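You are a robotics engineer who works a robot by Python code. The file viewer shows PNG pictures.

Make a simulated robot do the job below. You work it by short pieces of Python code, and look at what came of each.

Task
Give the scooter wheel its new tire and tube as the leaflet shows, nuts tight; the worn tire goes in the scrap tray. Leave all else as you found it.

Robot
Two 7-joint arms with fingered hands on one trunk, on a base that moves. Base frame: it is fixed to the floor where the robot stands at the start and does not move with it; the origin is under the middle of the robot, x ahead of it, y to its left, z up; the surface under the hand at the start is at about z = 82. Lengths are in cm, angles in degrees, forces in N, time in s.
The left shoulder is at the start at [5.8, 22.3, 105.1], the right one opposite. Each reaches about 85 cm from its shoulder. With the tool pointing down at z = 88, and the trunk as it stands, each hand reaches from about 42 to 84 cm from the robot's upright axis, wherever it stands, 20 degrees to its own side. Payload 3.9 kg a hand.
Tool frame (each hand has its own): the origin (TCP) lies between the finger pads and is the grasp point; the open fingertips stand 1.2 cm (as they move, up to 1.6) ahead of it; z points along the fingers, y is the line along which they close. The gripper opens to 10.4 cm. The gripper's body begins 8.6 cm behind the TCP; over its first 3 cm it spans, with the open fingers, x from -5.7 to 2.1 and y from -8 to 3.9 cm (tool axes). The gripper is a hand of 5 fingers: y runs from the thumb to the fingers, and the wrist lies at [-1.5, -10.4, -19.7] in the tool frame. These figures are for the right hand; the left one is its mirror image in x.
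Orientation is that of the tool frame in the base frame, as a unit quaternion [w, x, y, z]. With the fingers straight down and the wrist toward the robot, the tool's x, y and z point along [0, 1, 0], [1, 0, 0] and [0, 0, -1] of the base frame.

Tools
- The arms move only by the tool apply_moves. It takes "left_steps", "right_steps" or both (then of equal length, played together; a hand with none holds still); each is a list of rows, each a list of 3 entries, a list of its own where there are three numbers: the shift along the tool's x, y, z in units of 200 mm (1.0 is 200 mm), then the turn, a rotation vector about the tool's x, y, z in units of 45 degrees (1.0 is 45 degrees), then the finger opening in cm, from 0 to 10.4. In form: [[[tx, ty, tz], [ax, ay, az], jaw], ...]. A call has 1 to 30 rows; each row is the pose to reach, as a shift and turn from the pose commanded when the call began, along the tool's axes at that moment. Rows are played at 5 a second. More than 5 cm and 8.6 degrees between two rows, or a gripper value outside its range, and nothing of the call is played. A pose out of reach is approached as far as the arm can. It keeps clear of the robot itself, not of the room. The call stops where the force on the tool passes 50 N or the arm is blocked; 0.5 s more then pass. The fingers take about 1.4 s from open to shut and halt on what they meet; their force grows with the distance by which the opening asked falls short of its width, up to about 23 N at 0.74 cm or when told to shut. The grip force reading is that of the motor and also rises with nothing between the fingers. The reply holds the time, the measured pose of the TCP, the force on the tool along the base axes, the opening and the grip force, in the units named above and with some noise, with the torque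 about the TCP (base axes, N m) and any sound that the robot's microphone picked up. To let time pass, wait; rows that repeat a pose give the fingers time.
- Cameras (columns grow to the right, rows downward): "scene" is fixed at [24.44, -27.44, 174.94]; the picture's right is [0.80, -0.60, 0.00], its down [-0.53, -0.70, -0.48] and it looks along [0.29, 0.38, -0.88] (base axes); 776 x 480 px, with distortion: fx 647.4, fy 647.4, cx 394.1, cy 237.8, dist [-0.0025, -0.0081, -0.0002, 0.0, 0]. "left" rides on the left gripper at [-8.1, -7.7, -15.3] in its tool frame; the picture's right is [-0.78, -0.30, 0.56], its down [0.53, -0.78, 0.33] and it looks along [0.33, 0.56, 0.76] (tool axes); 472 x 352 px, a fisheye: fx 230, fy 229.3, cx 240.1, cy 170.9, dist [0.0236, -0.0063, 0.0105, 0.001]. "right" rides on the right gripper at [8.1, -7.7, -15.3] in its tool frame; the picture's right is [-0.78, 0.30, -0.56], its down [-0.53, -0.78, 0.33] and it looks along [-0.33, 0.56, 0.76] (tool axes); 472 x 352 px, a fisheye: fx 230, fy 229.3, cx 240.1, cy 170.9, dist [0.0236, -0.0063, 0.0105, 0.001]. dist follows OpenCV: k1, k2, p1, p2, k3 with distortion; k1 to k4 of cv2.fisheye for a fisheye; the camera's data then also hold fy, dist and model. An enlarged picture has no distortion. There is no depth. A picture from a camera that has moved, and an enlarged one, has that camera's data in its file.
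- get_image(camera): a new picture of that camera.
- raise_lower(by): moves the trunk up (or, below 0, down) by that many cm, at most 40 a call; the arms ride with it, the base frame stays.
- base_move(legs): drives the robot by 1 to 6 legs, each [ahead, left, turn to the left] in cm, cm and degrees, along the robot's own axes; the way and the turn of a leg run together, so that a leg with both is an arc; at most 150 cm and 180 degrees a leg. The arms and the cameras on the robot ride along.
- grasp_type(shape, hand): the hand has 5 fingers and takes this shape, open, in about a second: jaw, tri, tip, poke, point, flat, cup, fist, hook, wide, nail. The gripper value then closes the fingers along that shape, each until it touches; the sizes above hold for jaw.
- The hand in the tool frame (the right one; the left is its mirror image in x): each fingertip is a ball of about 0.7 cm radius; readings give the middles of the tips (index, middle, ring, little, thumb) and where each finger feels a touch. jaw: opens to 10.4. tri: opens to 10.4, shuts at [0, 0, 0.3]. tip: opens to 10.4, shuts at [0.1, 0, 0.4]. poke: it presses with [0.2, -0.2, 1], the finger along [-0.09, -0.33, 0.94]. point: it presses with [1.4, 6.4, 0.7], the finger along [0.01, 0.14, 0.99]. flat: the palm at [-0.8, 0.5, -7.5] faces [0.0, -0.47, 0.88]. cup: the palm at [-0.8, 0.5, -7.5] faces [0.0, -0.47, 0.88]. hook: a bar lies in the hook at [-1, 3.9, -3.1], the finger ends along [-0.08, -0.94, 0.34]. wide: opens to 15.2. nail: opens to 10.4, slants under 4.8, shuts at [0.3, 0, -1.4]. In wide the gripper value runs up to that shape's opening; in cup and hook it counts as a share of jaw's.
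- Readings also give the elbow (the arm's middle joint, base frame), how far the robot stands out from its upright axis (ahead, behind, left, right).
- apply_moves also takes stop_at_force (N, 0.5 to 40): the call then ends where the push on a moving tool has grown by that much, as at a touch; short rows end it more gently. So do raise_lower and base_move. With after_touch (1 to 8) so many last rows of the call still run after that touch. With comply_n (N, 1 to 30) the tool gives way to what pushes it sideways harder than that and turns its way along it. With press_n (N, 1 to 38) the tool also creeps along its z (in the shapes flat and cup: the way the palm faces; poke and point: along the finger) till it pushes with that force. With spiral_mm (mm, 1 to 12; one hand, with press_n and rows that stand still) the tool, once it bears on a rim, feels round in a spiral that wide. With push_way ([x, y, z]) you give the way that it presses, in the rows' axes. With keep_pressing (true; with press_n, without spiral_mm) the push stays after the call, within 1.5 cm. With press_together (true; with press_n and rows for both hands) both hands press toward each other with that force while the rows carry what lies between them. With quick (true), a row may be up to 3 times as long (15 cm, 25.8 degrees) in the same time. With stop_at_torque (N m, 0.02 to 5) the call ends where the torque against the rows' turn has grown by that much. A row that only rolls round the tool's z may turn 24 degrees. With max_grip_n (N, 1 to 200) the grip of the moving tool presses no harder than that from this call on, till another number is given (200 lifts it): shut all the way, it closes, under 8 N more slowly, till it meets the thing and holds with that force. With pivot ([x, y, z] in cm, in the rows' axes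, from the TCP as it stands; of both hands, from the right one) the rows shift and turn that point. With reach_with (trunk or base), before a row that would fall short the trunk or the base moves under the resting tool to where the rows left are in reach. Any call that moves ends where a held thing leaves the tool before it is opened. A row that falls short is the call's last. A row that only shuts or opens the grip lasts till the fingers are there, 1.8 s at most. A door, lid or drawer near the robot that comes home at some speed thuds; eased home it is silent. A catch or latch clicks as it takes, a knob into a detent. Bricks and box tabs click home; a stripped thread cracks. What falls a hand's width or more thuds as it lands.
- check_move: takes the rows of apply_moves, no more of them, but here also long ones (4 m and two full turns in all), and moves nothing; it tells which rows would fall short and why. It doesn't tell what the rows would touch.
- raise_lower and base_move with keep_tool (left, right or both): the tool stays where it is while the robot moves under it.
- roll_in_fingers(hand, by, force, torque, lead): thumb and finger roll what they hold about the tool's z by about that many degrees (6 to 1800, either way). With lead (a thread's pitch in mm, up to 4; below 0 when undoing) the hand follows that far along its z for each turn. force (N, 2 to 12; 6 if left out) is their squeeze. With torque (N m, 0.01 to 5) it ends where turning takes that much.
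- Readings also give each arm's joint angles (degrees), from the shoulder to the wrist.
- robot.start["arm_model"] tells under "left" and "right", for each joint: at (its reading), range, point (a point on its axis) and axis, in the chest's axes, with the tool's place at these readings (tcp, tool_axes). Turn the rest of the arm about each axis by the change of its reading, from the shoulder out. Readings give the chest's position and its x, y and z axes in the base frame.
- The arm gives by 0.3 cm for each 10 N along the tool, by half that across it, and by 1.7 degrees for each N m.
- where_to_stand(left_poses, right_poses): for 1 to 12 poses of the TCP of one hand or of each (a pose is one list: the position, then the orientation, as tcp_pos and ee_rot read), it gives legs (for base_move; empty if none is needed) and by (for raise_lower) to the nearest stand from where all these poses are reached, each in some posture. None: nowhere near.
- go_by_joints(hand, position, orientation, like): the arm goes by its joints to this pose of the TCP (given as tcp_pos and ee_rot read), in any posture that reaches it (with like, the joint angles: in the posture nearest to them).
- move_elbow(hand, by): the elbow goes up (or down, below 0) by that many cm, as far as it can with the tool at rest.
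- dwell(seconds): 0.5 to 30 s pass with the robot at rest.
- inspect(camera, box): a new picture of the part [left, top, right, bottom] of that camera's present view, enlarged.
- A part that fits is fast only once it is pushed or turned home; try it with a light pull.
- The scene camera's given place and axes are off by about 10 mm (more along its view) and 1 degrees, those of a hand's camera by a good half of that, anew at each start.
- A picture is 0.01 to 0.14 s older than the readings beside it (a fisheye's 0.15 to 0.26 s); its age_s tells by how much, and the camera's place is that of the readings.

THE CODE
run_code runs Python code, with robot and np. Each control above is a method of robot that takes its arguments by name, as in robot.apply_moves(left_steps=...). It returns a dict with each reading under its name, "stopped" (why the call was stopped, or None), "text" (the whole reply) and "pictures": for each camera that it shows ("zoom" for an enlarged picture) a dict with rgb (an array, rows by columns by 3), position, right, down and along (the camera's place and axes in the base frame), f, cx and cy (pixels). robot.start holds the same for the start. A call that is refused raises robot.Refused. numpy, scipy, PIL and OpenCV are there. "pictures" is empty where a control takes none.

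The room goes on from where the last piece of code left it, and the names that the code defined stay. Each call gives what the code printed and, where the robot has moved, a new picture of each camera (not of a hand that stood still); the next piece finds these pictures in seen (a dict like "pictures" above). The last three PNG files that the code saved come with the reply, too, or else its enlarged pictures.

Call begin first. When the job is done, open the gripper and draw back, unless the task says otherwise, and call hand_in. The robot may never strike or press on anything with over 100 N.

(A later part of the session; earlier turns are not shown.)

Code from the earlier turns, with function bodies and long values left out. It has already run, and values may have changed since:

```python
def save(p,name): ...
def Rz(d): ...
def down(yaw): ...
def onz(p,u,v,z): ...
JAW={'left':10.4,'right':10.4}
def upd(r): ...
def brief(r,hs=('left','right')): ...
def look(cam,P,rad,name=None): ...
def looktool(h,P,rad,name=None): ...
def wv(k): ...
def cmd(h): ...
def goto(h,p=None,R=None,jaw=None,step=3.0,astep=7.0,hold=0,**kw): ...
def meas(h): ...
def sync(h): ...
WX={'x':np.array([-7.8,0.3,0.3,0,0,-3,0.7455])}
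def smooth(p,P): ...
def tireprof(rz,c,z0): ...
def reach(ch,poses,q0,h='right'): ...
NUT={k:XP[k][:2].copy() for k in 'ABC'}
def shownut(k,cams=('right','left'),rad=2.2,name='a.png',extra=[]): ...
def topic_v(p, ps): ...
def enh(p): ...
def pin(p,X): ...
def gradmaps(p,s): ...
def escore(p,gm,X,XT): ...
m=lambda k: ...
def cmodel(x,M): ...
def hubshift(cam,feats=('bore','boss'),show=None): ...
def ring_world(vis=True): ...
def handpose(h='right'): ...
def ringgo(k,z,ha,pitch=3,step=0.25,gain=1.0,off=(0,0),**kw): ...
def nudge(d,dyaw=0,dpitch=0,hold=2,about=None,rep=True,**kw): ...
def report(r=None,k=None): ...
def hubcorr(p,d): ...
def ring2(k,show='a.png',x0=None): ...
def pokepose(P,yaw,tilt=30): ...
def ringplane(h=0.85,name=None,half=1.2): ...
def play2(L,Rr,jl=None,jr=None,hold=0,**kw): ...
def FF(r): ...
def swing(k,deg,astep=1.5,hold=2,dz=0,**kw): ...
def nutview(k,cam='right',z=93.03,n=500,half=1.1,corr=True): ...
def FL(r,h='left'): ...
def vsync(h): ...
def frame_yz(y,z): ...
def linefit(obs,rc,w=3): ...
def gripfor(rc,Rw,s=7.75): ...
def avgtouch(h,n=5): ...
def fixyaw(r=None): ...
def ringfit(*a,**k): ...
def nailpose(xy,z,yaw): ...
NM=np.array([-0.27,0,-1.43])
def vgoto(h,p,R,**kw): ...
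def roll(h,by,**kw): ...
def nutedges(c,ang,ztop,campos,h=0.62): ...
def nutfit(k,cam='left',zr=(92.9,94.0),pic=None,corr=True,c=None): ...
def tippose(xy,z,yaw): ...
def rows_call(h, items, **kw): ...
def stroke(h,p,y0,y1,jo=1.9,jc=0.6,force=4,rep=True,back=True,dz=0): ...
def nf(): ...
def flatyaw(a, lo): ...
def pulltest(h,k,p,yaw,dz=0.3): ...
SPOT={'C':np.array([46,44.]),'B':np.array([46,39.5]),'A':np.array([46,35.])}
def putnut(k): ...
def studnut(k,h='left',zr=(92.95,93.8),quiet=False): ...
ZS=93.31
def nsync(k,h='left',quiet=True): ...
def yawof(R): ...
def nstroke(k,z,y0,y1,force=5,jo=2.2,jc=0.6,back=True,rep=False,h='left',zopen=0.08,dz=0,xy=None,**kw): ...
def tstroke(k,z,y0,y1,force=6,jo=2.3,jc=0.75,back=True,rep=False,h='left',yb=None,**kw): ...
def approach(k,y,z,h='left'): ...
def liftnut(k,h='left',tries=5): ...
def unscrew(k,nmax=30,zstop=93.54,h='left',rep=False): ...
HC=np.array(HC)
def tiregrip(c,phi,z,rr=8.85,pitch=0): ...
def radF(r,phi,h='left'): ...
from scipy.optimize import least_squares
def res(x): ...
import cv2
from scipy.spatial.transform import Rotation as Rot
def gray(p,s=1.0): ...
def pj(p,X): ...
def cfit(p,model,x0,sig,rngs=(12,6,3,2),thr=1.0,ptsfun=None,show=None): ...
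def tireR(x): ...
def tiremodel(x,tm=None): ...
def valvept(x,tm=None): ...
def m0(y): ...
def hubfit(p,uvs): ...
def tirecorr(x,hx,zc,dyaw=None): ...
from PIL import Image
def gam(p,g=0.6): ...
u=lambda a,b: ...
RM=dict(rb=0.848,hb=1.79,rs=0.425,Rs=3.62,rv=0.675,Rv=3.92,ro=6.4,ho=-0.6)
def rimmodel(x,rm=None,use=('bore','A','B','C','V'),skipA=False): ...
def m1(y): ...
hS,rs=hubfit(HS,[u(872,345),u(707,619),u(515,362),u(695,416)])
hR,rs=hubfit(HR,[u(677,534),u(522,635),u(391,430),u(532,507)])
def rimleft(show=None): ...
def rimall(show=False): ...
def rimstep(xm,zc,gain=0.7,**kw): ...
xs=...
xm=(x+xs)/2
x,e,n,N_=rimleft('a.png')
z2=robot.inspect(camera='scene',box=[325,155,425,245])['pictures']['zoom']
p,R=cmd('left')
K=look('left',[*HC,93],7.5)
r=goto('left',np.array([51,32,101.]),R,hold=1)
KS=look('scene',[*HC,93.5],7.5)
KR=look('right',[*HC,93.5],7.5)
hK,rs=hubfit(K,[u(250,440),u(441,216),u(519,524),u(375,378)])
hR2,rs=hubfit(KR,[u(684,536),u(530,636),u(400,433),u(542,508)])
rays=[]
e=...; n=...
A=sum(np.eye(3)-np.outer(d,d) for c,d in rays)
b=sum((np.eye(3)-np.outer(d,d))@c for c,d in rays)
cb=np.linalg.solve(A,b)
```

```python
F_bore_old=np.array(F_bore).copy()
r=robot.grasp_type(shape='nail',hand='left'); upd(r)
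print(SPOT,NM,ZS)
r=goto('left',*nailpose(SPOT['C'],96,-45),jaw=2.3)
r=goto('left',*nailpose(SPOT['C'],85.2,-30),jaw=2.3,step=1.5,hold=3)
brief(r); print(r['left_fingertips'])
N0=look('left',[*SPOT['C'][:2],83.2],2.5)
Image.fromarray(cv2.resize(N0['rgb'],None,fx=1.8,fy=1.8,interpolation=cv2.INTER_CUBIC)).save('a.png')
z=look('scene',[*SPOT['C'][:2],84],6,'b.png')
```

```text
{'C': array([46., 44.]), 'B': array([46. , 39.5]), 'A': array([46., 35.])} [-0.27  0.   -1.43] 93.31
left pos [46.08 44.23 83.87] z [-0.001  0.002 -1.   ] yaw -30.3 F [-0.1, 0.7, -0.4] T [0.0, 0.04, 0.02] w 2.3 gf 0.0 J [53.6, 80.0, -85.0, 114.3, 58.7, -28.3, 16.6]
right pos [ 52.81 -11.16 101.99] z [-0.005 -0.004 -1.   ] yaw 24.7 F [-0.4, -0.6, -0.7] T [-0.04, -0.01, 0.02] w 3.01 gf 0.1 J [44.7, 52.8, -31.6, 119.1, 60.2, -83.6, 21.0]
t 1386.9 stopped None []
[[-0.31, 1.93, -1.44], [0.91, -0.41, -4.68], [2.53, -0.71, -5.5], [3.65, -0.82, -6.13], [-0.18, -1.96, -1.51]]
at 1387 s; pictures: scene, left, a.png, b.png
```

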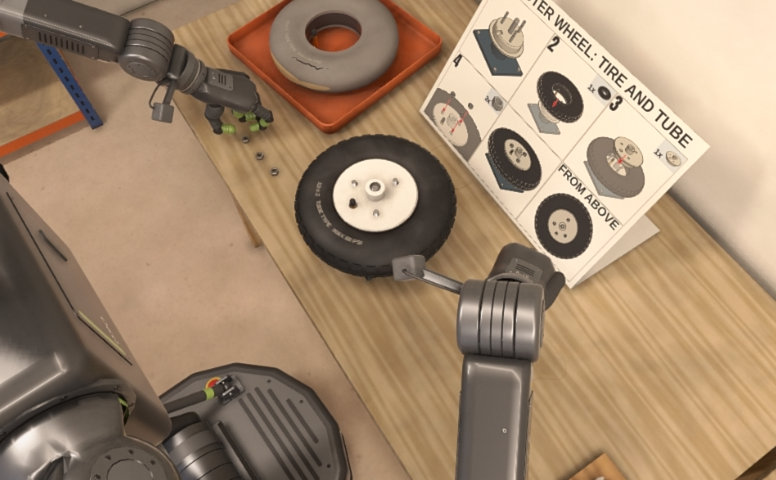

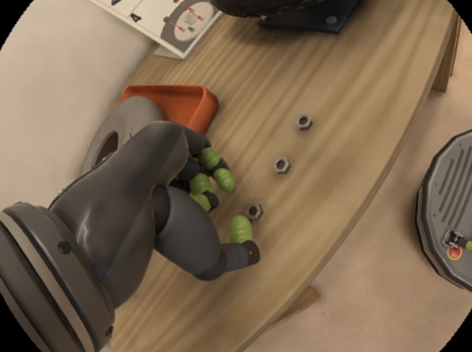

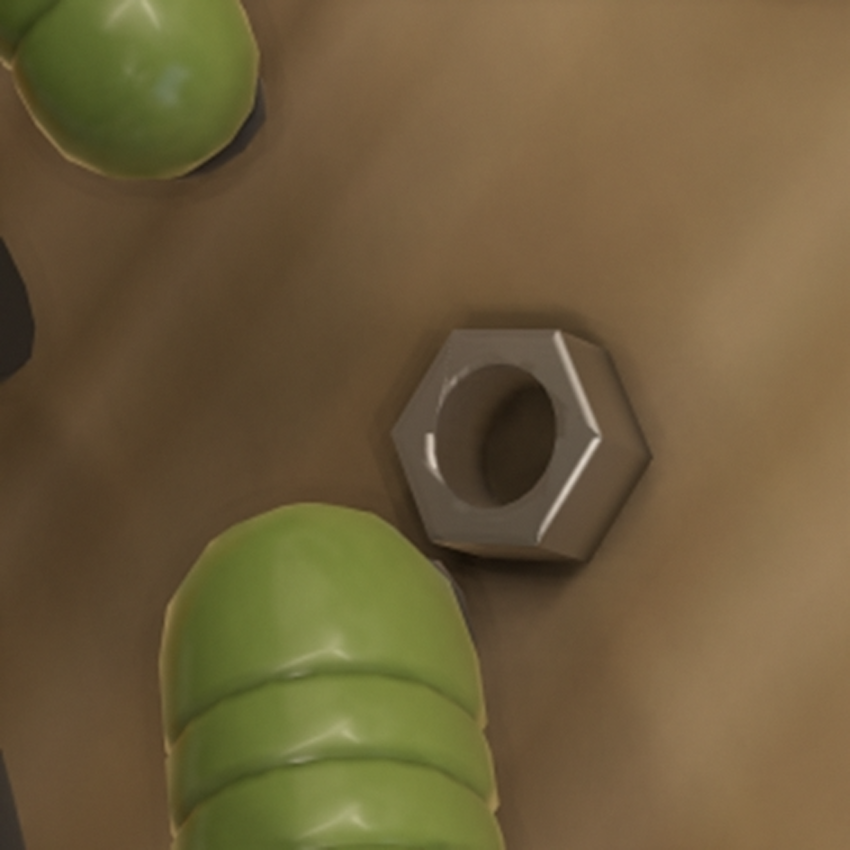

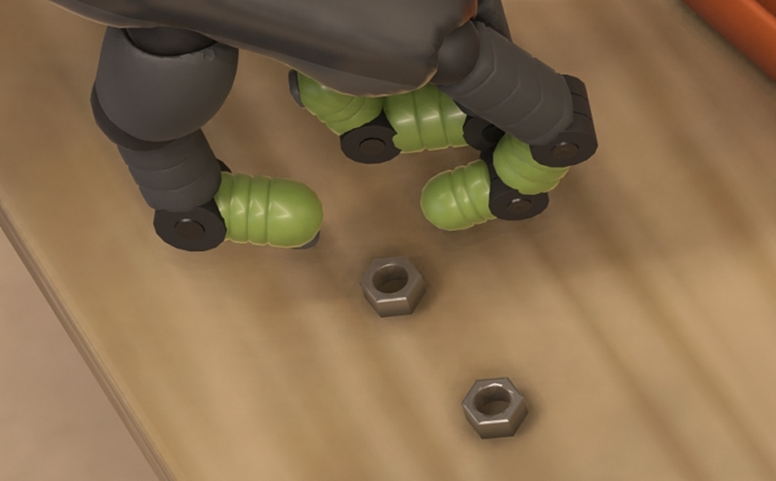

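```python
def nutR(x): return Rot.from_rotvec(np.radians([x[3],x[4],0])).as_matrix()@Rz(x[5])
NB=0.42
def nutmodel(x,af=1.3,rb=None,hexon=True):
    rb=rb or NB; R_=nutR(x); Xs=[];Ts=[]
    if hexon:
        for i in range(6):
            a0,a1=np.radians(60*i),np.radians(60*i+60); c0=af/np.sqrt(3)*np.array([np.cos(a0),np.sin(a0),0]); c1=af/np.sqrt(3)*np.array([np.cos(a1),np.sin(a1),0])
            for s_ in np.linspace(.15,.85,6): Xs.append(c0+(c1-c0)*s_); Ts.append((c1-c0)/np.linalg.norm(c1-c0))
    for a in np.arange(24)*np.pi/12: Xs.append([rb*np.cos(a),rb*np.sin(a),0]); Ts.append([-np.sin(a),np.cos(a),0])
    return np.array(Xs)@R_.T+x[:3],np.array(Ts)@R_.T,np.zeros(len(Xs))
C_=np.array([onz(N0,*u(*q),82.85) for q in ((452,330),(557,331),(600,436),(539,543),(432,541),(391,434))]); c=C_.mean(0)
print(c,np.linalg.norm(C_-c,axis=1),np.degrees(np.arctan2((C_-c)[:,1],(C_-c)[:,0]))%60)
a0=np.mean(np.degrees(np.arctan2((C_-c)[:,1],(C_-c)[:,0]))%60)
y,e,n,N_=cfit(N0,lambda y:nutmodel(np.r_[y[:2],82.85,0,0,y[2]],y[3],y[4]),[c[0],c[1],a0,1.3,.42],[1,1,20,1,1],rngs=(5,3,2),thr=0.5,show='a.png'); print(y,e,n,N_)
```

```text
[45.696 43.926 82.85 ] [0.745 0.735 0.733 0.738 0.742 0.746] [30.97  30.    30.995 31.768 30.904 30.898]
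[45.699 43.926 30.197  1.296  0.433] 0.2175942746709521 57 60
at 1387 s; pictures: a.png
```

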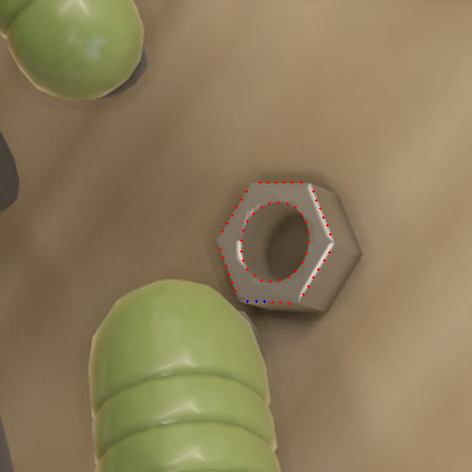

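```python
NB=0.433
def tablenut(c0,z=82.85,show=None,a0=None):
    P_=look('left',[c0[0],c0[1],z+0.3],2.5); g=gray(P_)
    gy,gx=np.gradient(g)
    best=[]
    for a in (np.arange(0,60,6.) if a0 is None else [a0]):
        X,T,_=nutmodel(np.array([0,0,z,0,0,a]))
        for dx in np.arange(-.6,.61,.04):
            for dy in np.arange(-.6,.61,.04):
                XX=X+[c0[0]+dx,c0[1]+dy,0]; uv=pj(P_,XX); t=pj(P_,XX+.01*T)-uv; t/=np.linalg.norm(t,axis=1)[:,None]
                i=np.clip(np.round(uv).astype(int),0,471)
                v=np.abs(-t[:,1]*gx[i[:,1],i[:,0]]+t[:,0]*gy[i[:,1],i[:,0]])
                best.append((np.minimum(v,2.5).sum(),c0[0]+dx,c0[1]+dy,a))
    b=max(best)
    y,e,n,N_=cfit(P_,lambda y:nutmodel(np.r_[y[:2],z,0,0,y[2]]),b[1:],[1,1,20],rngs=(5,3,2),thr=0.5,show=show)
    print('table nut',y,'e %.2f'%e,n); return y
def picknut(xy,yaw):
    r=goto('left',*nailpose(xy,84.3,yaw),jaw=2.3,step=1,hold=3)
    y=tablenut(xy,show='a.png')
    d=cmd('left')[0]-meas('left')[0]; print('cmd-meas',d)
    xy=y[:2]+0.5*d[:2]
    r=goto('left',*nailpose(xy,83.15,yaw),step=0.3,hold=2)
    p,R=cmd('left')
    r=robot.apply_moves(left_steps=[[[0,0,0],[0,0,0],2.3]]*5,press_n=3); upd(r); print('pressed',r['left_tcp_pos'],r.get('left_mean force'),r.get('left_touch'))
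    r=robot.apply_moves(left_steps=[[[0,0,0],[0,0,0],0]]*4,press_n=3,max_grip_n=5); upd(r); JAW['left']=0
    print('shut',r['left_tcp_pos'],r.get('left_mean force'),r['left_gripper_width'],r.get('left_touch'),r['left_fingertips'])
    sync('left'); p,R=cmd('left')
    r=goto('left',p+[0,0,2.4],down(yaw),step=0.8,hold=2)
    print('lifted',r['left_tcp_pos'],r['left_gripper_width'],r['left_gripper_force'],r.get('left_touch'),r['left_fingertips'])
    return r
r=picknut([45.70,43.93],0.5)
N1=looktool('left',[-0.27,0,-1.0],2.2,'b.png')
z=look('scene',meas('left')[0]+[0,0,1],5,'c.png')
```

```text
table nut [45.763 43.897 29.911] e 0.24 54
cmd-meas [-0.109  0.027 -0.131]
pressed [45.6, 44.37, 81.3] [-0.13, 0.14, 0.46] [[-0.57, 1.4, -0.76], None, None, None, None]
shut [45.86, 44.13, 81.26] [0.45, 0.49, 3.1] 1.05 [[-0.34, 1.07, -1.0], None, None, None, [-0.15, -0.69, -1.3]] [[-0.26, 1.07, -1.39], [0.9, -0.37, -5.45], [2.53, -0.7, -6.2], [3.61, -0.79, -6.77], [-0.28, -1.32, -1.58]]
lifted [45.79, 44.16, 83.61] 0.99 4.9 [[-0.16, 0.6, -1.24], None, None, None, [-0.32, -0.69, -1.38]] [[-0.26, 1.07, -1.39], [0.9, -0.28, -5.76], [2.5, -0.45, -6.34], [3.64, -0.61, -6.86], [-0.28, -1.32, -1.58]]
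at 1394 s; pictures: scene, left, a.png, b.png, c.png
```

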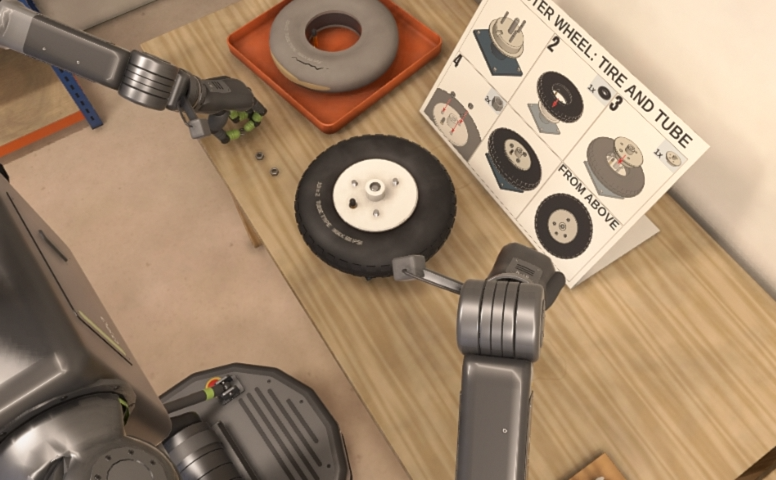

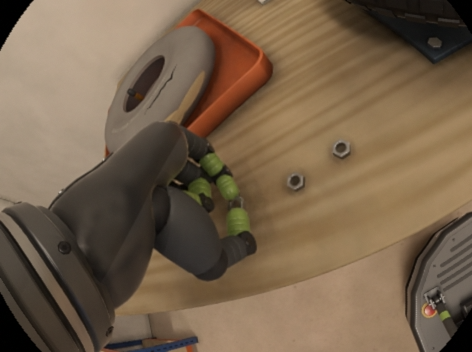

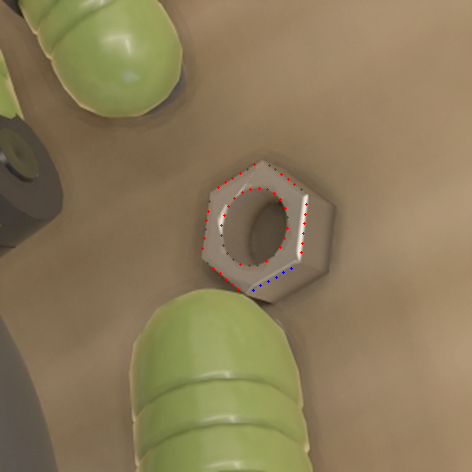

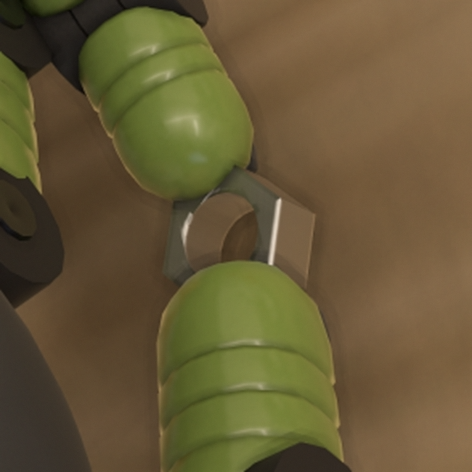

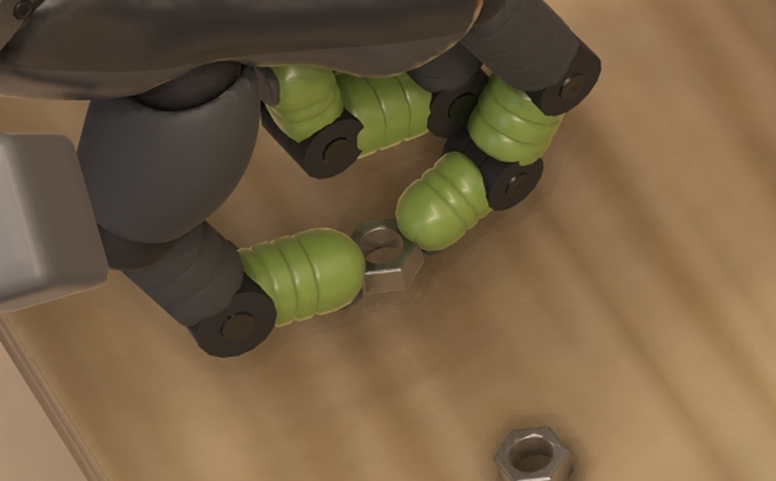

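```python
N1=looktool('left',[-0.27,0,-1.0],1.4)
Image.fromarray(cv2.resize(gam(N1,0.8),None,fx=1.8,fy=1.8,interpolation=cv2.INTER_CUBIC)).save('a.png')
N1s=look('scene',meas('left')[0]+[0,-0.27,1],2.0)
Image.fromarray(gam(N1s,0.8)).save('b.png')
print(meas('left'))
```

```text
(array([45.757, 44.115, 83.656]), array([[-0.01 ,  1.   ,  0.   ],
       [ 1.   ,  0.01 ,  0.002],
       [ 0.002,  0.001, -1.   ]]))
at 1394 s; pictures: a.png, b.png
```

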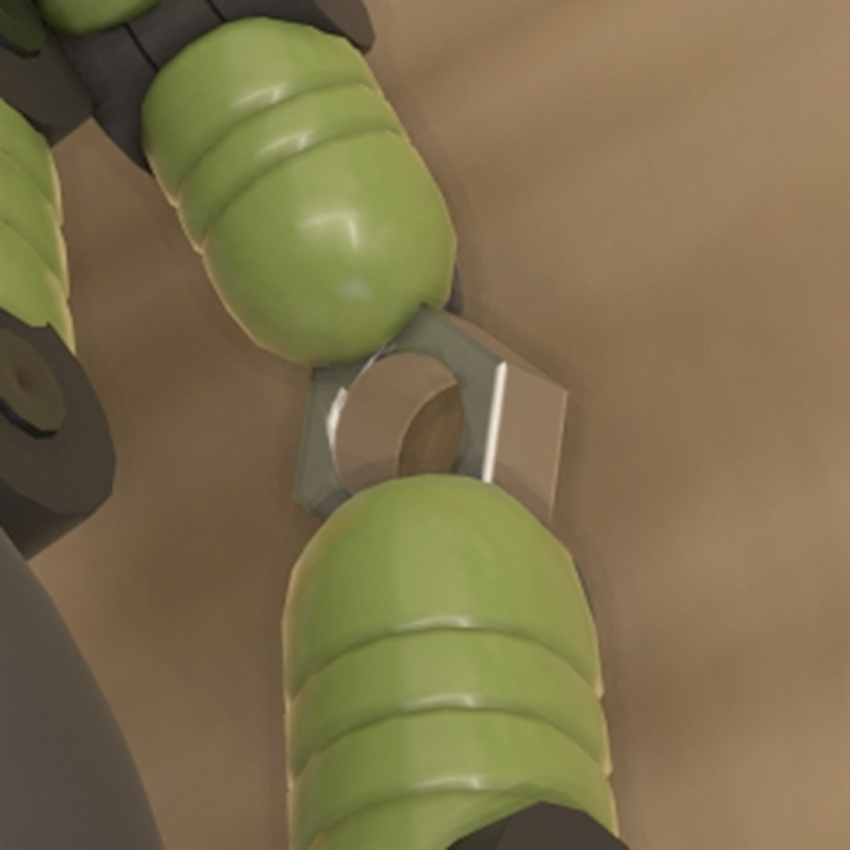

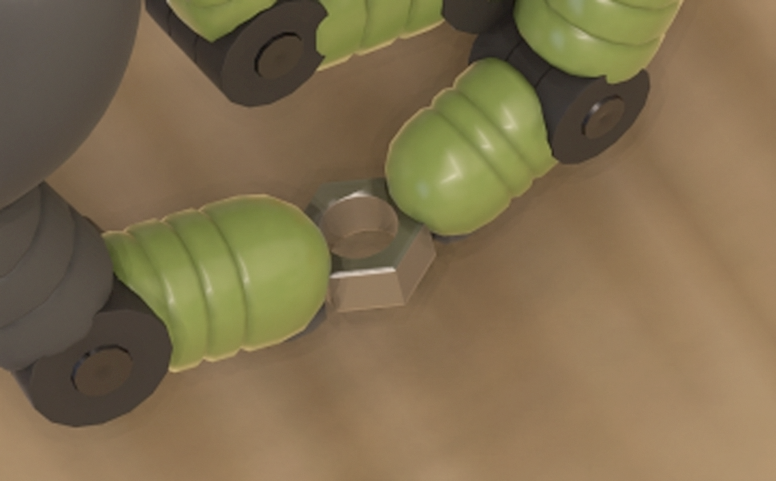

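```python
NH=0.66
def nutcorner(x,a,bot): return x[:3]+nutR(np.r_[x[:5],x[5]])@np.array([0.745*np.cos(np.radians(a)),0.745*np.sin(np.radians(a)),-NH*bot])
def cornerfit(obs,x0):
    def f(x):
        out=[]
        for i,(P_,L) in enumerate(obs):
            sh=np.zeros(2) if i==0 else x[6:8]
            for a,bot,uv in L: out+=list(pj(P_,nutcorner(x[:6],a,bot))[0]+sh-uv)
        return np.r_[out,x[6:8]/8]
    s=least_squares(f,np.r_[x0,0,0]); return s.x,np.round(s.fun,1)
oL=(N1,[(330,0,u(425,305)),(270,0,u(503,364)),(30,0,u(313,368)),(90,0,u(293,497)),(270,1,u(569,392))])
oS=(N1s,[(270,0,(394,269)),(270,1,(403,304)),(330,0,(424,223)),(330,1,(437,257)),(90,0,(327,182)),(210,0,(330,272)),(210,1,(337,310))])
for o in ([oL],[oS],[oL,oS]): print(*cornerfit(o,[45.7,43.85,85.2,0,0,0]))
```

```text
[45.631 43.854 84.928  2.022  2.266  1.705  0.     0.   ] [-3.7 -2.1  1.3  0.1  1.5 -0.2  1.1  0.  -0.2  2.2  0.   0. ]
[46.197 46.101 82.162  1.638  2.185 -0.811  0.     0.   ] [ 0.1 -0.   0.2  0.2  2.5 -1.3 -1.6  0.1  0.4  1.2 -1.9  1.3  0.5 -1.5  0.   0. ]
[45.603 43.832 84.988  0.746  3.028  0.416 -8.062  0.058] [-3.2 -2.3  0.2  1.   2.3 -1.3  0.5 -0.8  0.2  3.4  1.3 -0.9  1.4  1.4  3.7 -3.2 -0.5  0.2 -2.6  0.3 -2.8  1.5 -0.4  0.8 -1.   0. ]
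at 1394 s; pictures: none, as the robot has not moved
```

```python
pm,Rm=meas('left')
NIH=Rm.T@(np.array([45.615,43.845,84.96])-pm); print('nut top in hand',NIH)
def nutpose(xy,ztop,yaw): 
    R=down(yaw); return np.array([xy[0],xy[1],ztop])-R@NIH, R
p,R=cmd('left')
r=goto('left',p+[0,0,13],down(5),step=1.5)
r=goto('left',*nutpose(NUT['C'],97.5,10),step=2)
r=goto('left',*nutpose(NUT['C'],95.3,10),step=0.6,hold=3)
print(r['left_tcp_pos'],r['left_gripper_width'],r['left_gripper_force'],r.get('left_touch'))
N2=look('left',[53,17,94],4.5)
Image.fromarray(cv2.resize(N2['rgb'],None,fx=1.8,fy=1.8,interpolation=cv2.INTER_CUBIC)).save('a.png')
N2s=look('scene',[*NUT['C'][:2],94.3],3,'b.png')
N2r=look('right',[*NUT['C'][:2],94.3],3,'c.png')
```

```text
nut top in hand [-0.266 -0.144 -1.305]
[52.06, 19.08, 93.74] 0.84 5.5 [[-0.05, 0.53, -0.97], None, None, None, [-0.24, -0.89, -1.26]]
at 1403 s; pictures: scene, left, a.png, b.png, c.png
```

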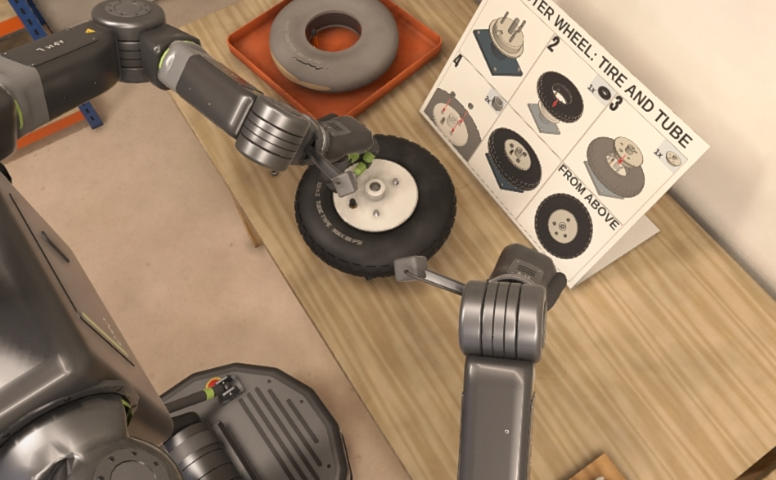

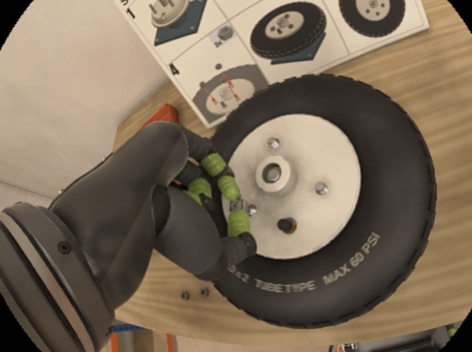

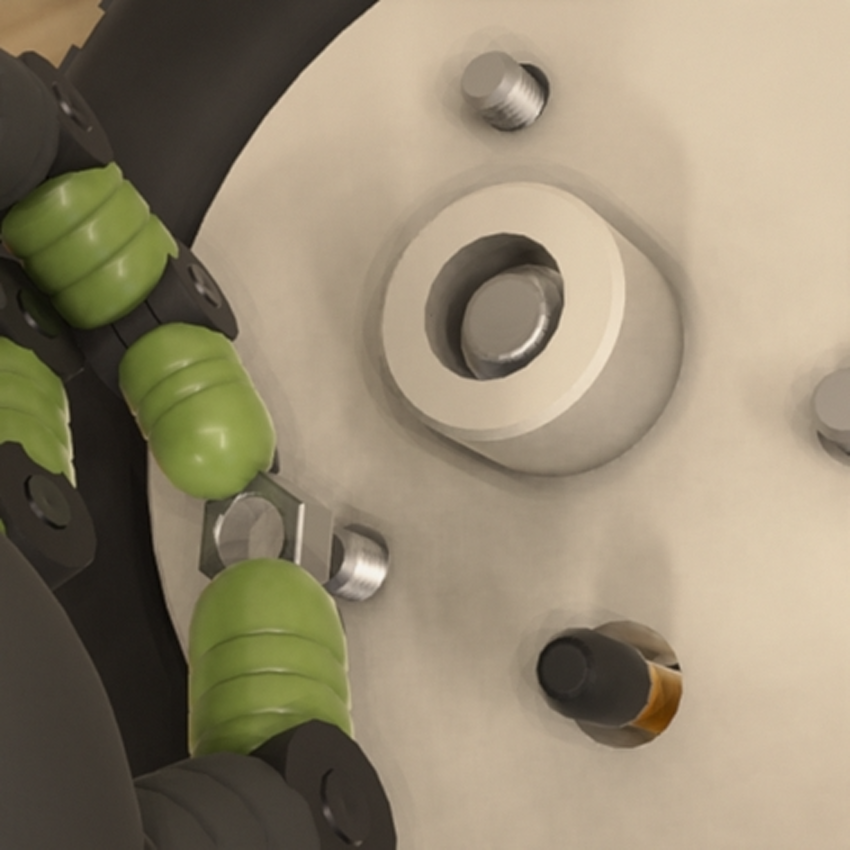

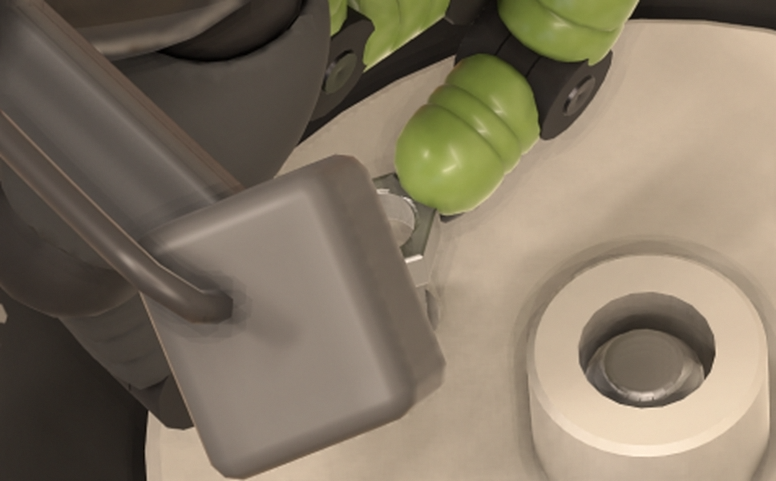

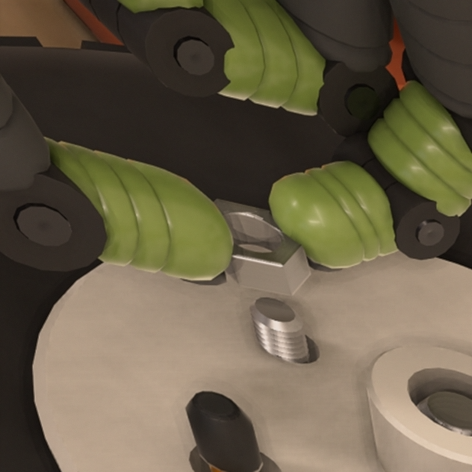

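```python
def big(P_,name,g=0.85): Image.fromarray(cv2.resize(gam(P_,g),None,fx=1.8,fy=1.8,interpolation=cv2.INTER_CUBIC)).save(name)
N3=look('left',[*NUT['C'][:2],94.3],1.8); big(N3,'a.png')
N3r=look('right',[*NUT['C'][:2],94.2],1.7); big(N3r,'b.png')
```

```text
at 1403 s; pictures: a.png, b.png
```

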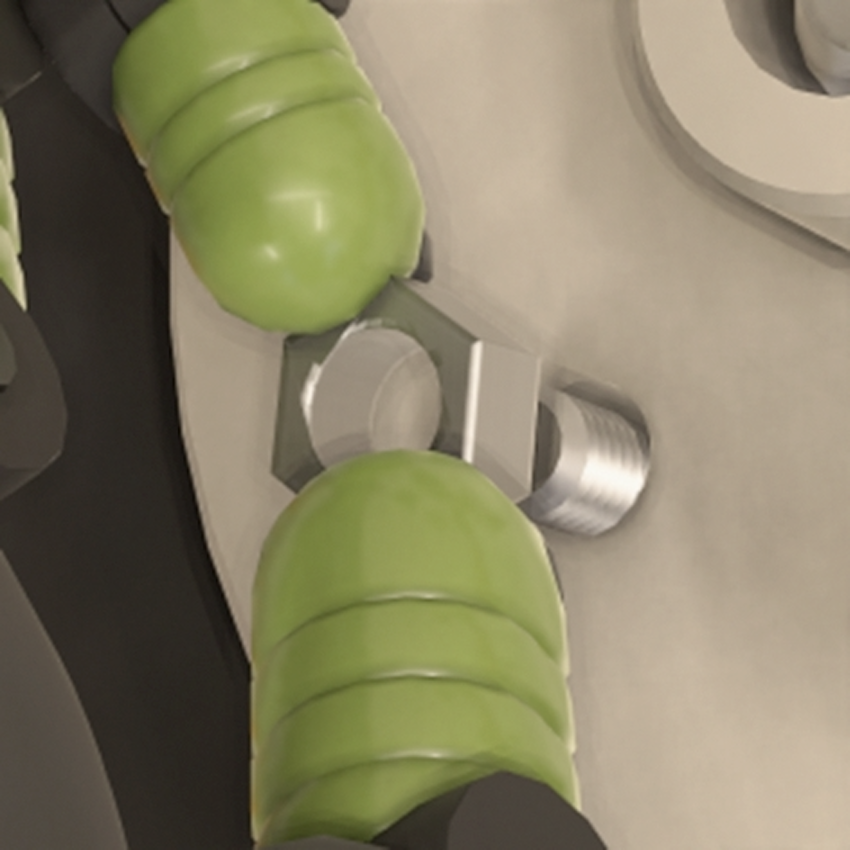

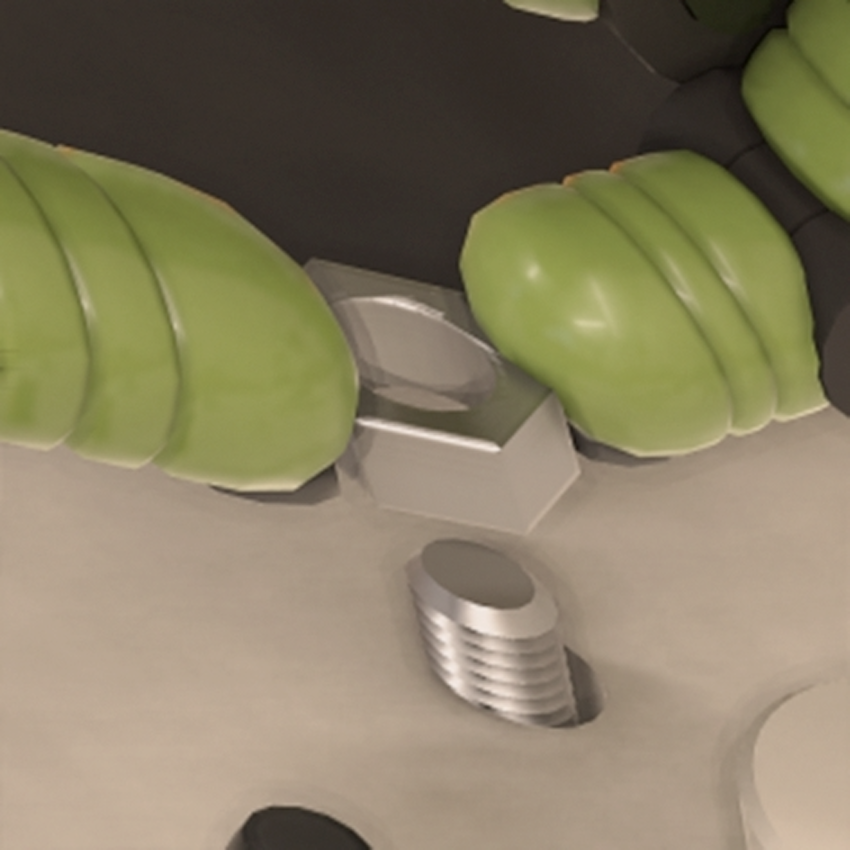

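```python
def shifted(P_,Pw,uv):
    """copy of the picture with its camera moved across the view so that Pw projects on uv"""
    Q=dict(P_); d=(np.array(Pw)-P_['position'])@np.array(P_['along']); e=pj(P_,Pw)[0]-np.array(uv)
    Q['position']=np.array(P_['position'])+(e[0]*np.array(P_['right'])+e[1]*np.array(P_['down']))*d/P_['f']; return Q
TIPC=np.r_[NUT['C'][:2],93.31]
# left: stud tip from its visible arc
def tipmodel(y,ang): 
    a=np.radians(ang); return np.c_[y[0]+.305*np.cos(a),y[1]+.305*np.sin(a),np.full(len(a),93.31)],np.c_[-np.sin(a),np.cos(a),0*a],np.zeros(len(a))
pts=np.array([onz(N3,*u(*q),93.31)[:2] for q in ((542,402),(555,418),(561,440),(557,465),(545,484))])
s=least_squares(lambda y:np.hypot(*(pts-y).T)-.305,NUT['C'][:2]); print('tip in left',s.x-NUT['C'][:2],np.round(s.fun,3))
print('A tip in left',onz(N2,*u(485,76),93.31)[:2]-NUT['A'][:2])
QL=dict(N3); QL['position']=np.array(N3['position'])-np.r_[s.x-NUT['C'][:2],0]
QR=shifted(N3r,TIPC,u(478,574)); print(QR['position']-N3r['position'])
def cornerfit2(obs,x0,zp=None):
    def f(x):
        out=[]
        for P_,L in obs:
            sc=np.linalg.norm(x[:3]-P_['position'])/P_['f']/0.01
            for a,bot,uv in L: out+=list((pj(P_,nutcorner(x,a,bot))[0]-uv)*sc)
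        return np.r_[out,[(x[2]-zp)/0.1] if zp else []]
    s=least_squares(f,x0); return s.x,np.round(s.fun,1)
oL=(QL,[(330,0,u(394,276)),(270,0,u(477,342)),(30,0,u(285,337)),(90,0,u(272,472)),(270,1,u(541,358)),(210,1,u(531,493))])
oR=(QR,[(270,0,u(499,448)),(330,0,u(555,392)),(330,1,u(580,469)),(270,1,u(526,535)),(90,0,u(314,258)),(210,1,u(372,503))])
for o in ([oL],[oR],[oL,oR]):
    x,rs=cornerfit2(o,[52,18.9,95,0,0,10],zp=95.0); bot=x[:3]-NH*nutR(x)[:,2]; print(x,'bottom rel',bot-TIPC,rs)
print(meas('left')[0],cmd('left')[0])
```

```text
tip in left [0.022 0.002] [ 0.003 -0.003 -0.001  0.002  0.   ]
A tip in left [-0.045 -0.008]
[0.031 0.066 0.02 ]
[51.919 18.788 94.94   0.213 -4.482  9.156] bottom rel [-0.072 -0.082  0.972] [-3.4 -1.5  1.5  0.2  1.   0.5  0.4 -0.6  0.7  0.8 -0.2  0.6 -0.6]
[51.936 18.908 94.927  1.692 -3.817  8.883] bottom rel [-0.062  0.056  0.959] [-0.5  1.4  0.6 -5.1 -2.   5.7 -3.5  0.4  1.  -3.2  4.3  1.  -0.7]
[51.846 18.677 95.133  0.91  -3.639  9.029] bottom rel [-0.155 -0.185  1.165] [-3.4 -2.9  1.9 -0.6 -0.4 -0.8 -2.  -1.1  1.   1.3 -0.8  1.9 -0.7  0.4  0.8 -5.7 -1.   7.1 -2.8  1.5 -1.  -3.1  3.4  2.4  1.3]
[52.098 19.091 93.772] [52.138 19.159 93.995]
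at 1403 s; pictures: none, as the robot has not moved
```

```python
def nutmove(c,d,rv=(0,0,0),step=0.15,hold=3,**kw):
    p,R=cmd('left'); dR=Rot.from_rotvec(np.radians(rv)).as_matrix()
    r=goto('left',np.array(c)+dR@(p-np.array(c))+d,dR@R,step=step,astep=1.0,hold=hold,**kw)
    print(r['left_tcp_pos'],r.get('left_mean force',r['left_wrist_force']),r['left_gripper_width'],r.get('left_touch'),r['stopped']); return r
r=nutmove([51.92,18.76,94.4],[0.11,0.11,-0.8],(-0.8,3.8,0))
N4=look('left',[*NUT['C'][:2],93.8],1.8); big(N4,'a.png')
N4r=look('right',[*NUT['C'][:2],93.7],1.7); big(N4r,'b.png')
print(meas('left')[0],cmd('left')[0])
```

```text
[52.17, 19.17, 92.88] [0.1, -0.15, 0.19] 0.86 [[0.01, 0.59, -1.03], None, None, None, [-0.19, -0.8, -1.24]] None
[52.152 19.181 93.024] [52.221 19.263 93.176]
at 1405 s; pictures: scene, left, a.png, b.png
```

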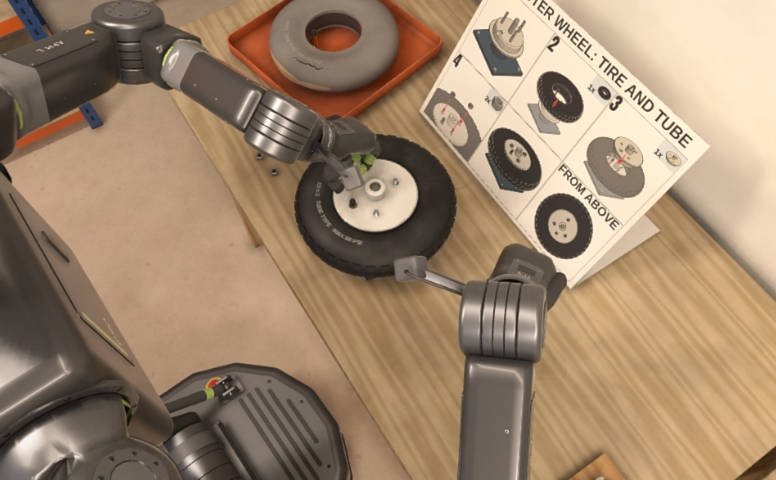

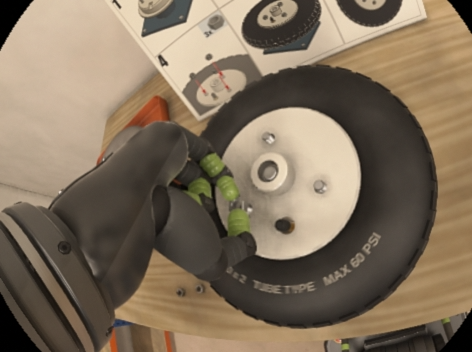

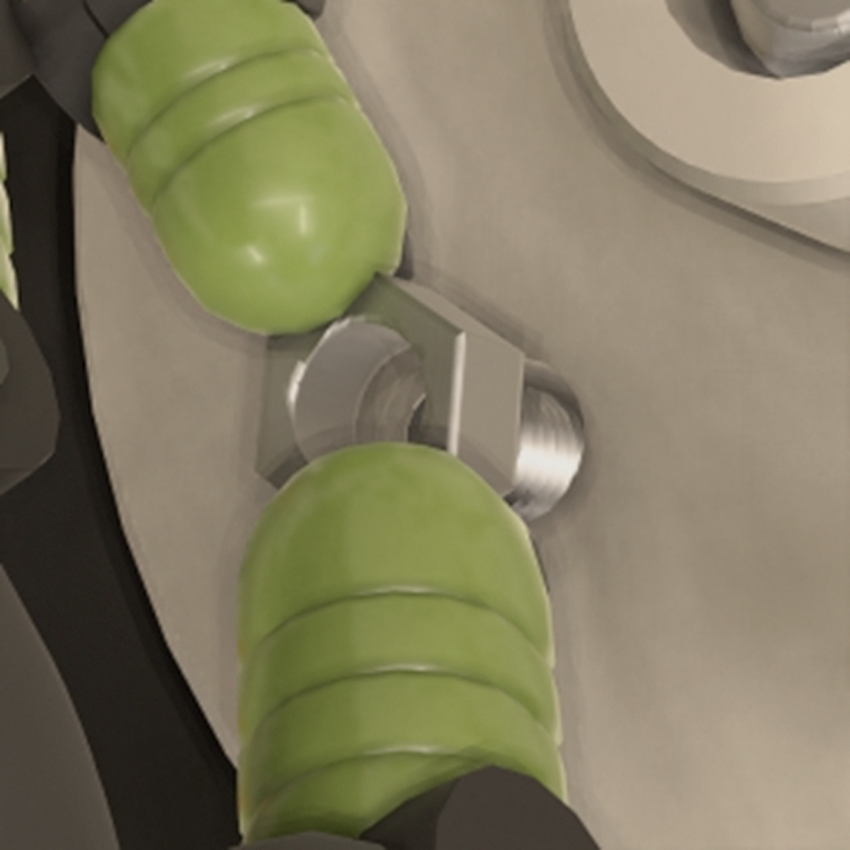

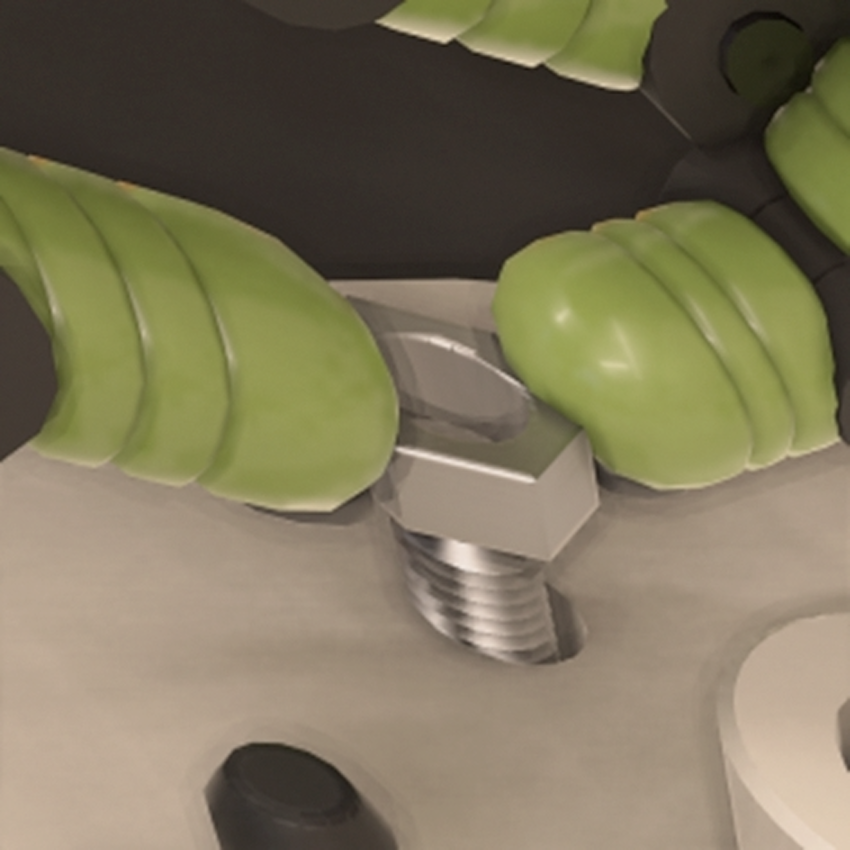

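```python
Pw=onz(QR,*u(604,697),92.47); QR4=shifted(N4r,Pw,u(586,632)); print(QR4['position']-N4r['position'], pj(QR4,onz(QR,*u(560,727),92.47))*1.8)
Pl=onz(QL,*u(650,455),92.47); QL4=shifted(N4,Pl,u(585,440)); print(QL4['position']-N4['position'])
print('tip edge',np.hypot(*(onz(QL4,*u(408,430),93.31)-TIPC)[:2]))
oL=(QL4,[(330,0,u(379,271)),(270,0,u(462,334)),(30,0,u(267,337)),(90,0,u(255,472)),(270,1,u(526,354)),(210,1,u(514,490))])
oR=(QR4,[(270,0,u(533,480)),(330,0,u(585,430)),(330,1,u(600,502)),(270,1,u(550,562)),(90,0,u(347,293)),(210,1,u(401,525))])
for o in ([oL],[oR],[oL,oR]):
    x,rs=cornerfit2(o,[52,18.9,94.2,0,0,10],zp=94.25); bot=x[:3]-NH*nutR(x)[:,2]; print(x,'bottom rel',bot-TIPC,rs)
```

```text
[0.019 0.071 0.009] [[541.619 661.595]]
[ 0.051 -0.104 -0.028]
tip edge 0.29981260362735906
[52.098 18.818 94.317  1.135  1.48  11.385] bottom rel [ 0.039 -0.041  0.348] [-4.  -0.7  1.6  0.1  1.6  0.2  0.6 -1.3 -0.3  1.5  0.4  0.2  0.7]
[52.105 18.9   94.226  1.79   1.074 10.303] bottom rel [0.05  0.049 0.256] [ 0.5  1.   1.3 -6.8 -2.6  4.1 -4.2  0.3  2.9 -2.1  1.9  3.6 -0.2]
[52.085 18.832 94.294  1.398  1.476 10.618] bottom rel [ 0.026 -0.024  0.325] [-2.7  1.3  2.5  3.1  2.5  1.4  0.6 -0.3  0.3  4.5  0.1  3.2  2.4 -0.3  2.6 -7.7 -1.7  4.1 -2.7 -0.2  3.  -2.7  2.9  3.1  0.4]
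at 1405 s; pictures: none, as the robot has not moved
```

```python
r=nutmove([52.08,18.84,93.6],[-0.02,0.02,-0.85],(-0.7,-0.7,0),step=0.06,hold=2,stop_at_force=2.0)
r=robot.dwell(seconds=0.6); print(r['left_mean force'])
N5=look('left',[*NUT['C'][:2],93.4],1.8); big(N5,'a.png')
N5r=look('right',[*NUT['C'][:2],93.3],1.7); big(N5r,'b.png')
print(meas('left')[0],cmd('left')[0])
```

```text
[52.19, 19.23, 92.39] [-0.6, -0.1, 0.2] 0.88 [[-0.11, 0.49, -0.97], None, None, None, [-0.09, -0.83, -0.93]] stopped in row 13 (left hand): the force on the tool changed by as much as was asked; the commanded pose now lies on the row's line, as far along as the tool got
[-0.14, 0.08, 0.76]
[52.198 19.238 92.443] [52.19 19.23 92.39]
at 1408 s; pictures: scene, left, a.png, b.png
```

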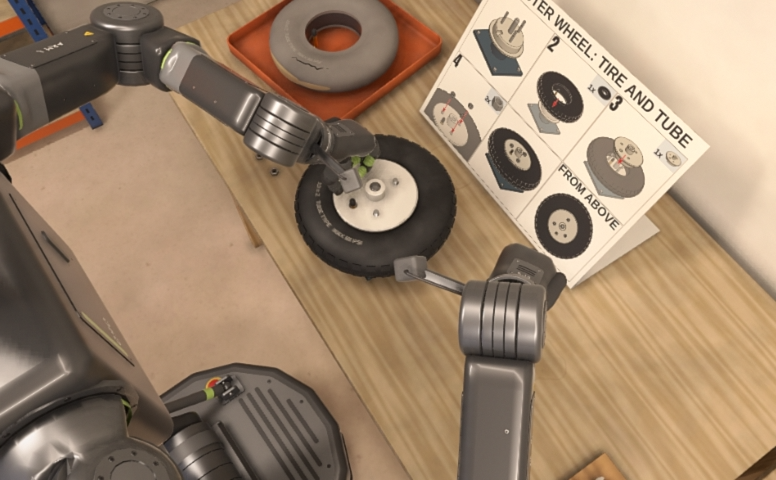

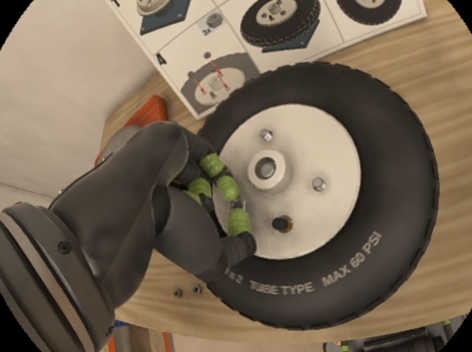

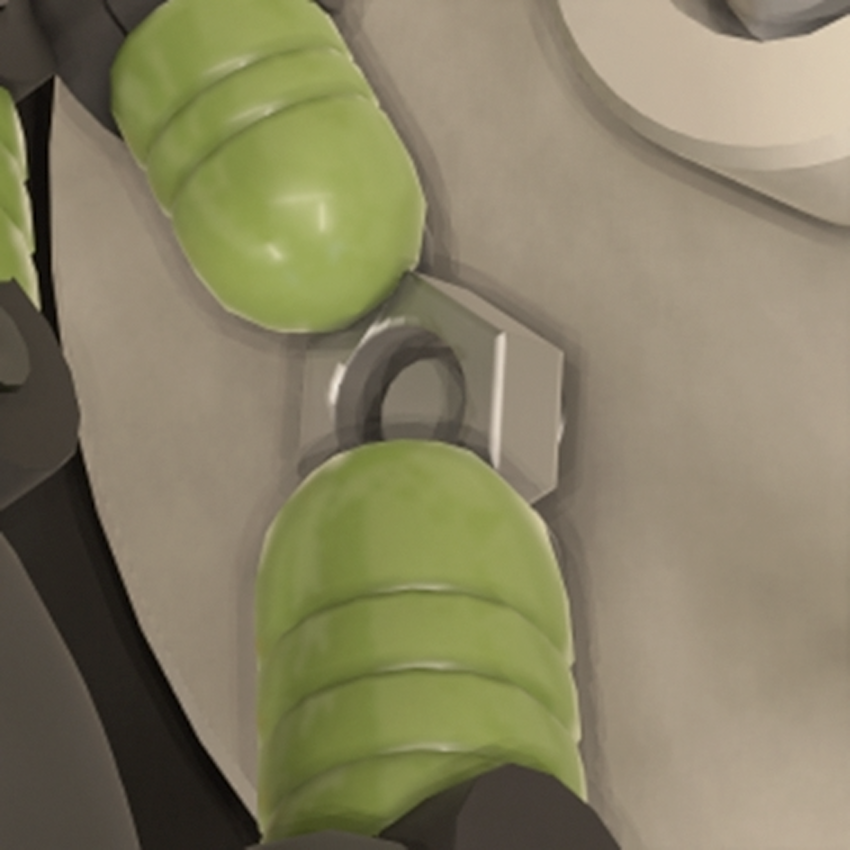

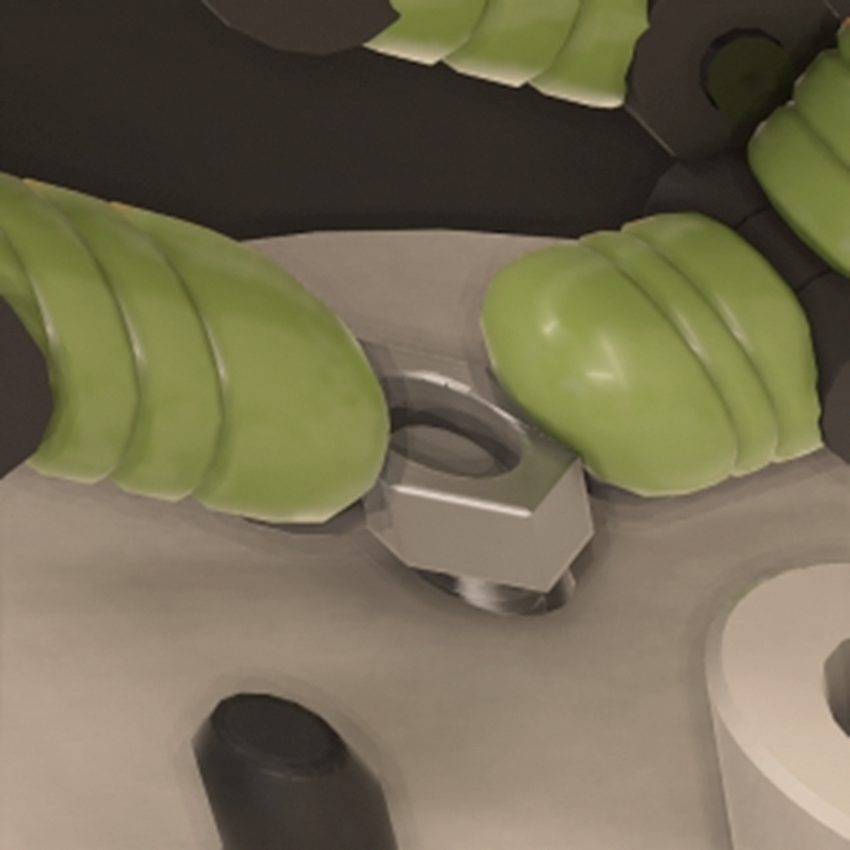

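```python
p,R=cmd('left')
r=goto('left',p+[0,0,0.05],R,jaw=2.2,hold=3)
r=goto('left',p+[0,0,4],R,step=0.8,hold=1)
r=goto('left',np.r_[NUT['C'][:2],99],down(20))
r=robot.grasp_type(shape='tip',hand='left'); upd(r)
r=goto('left',np.r_[NUT['C'][:2],97],down(20),jaw=2.3,hold=2)
r=approach('C',40,94.0)
print(nsync('C',quiet=False)[:2])
N5r=look('right',[*NUT['C'][:2],93.3],1.7); big(N5r,'b.png')
Image.fromarray(np.array(WX['nutim'])).save('a.png')
```

```text
z 94.12 yaw 39.9 w 1.98 gf 0.1 F [-0.8, -0.9, 0.0] T [0.03, 0.01, 0.0] None  []
  nut C angle -18 ztop 93.59 scores 0.58 0.61 shift [-0.057  0.017]
(np.float64(-18.0), np.float64(93.58999999999988))
at 1419 s; pictures: scene, left, b.png, a.png
```

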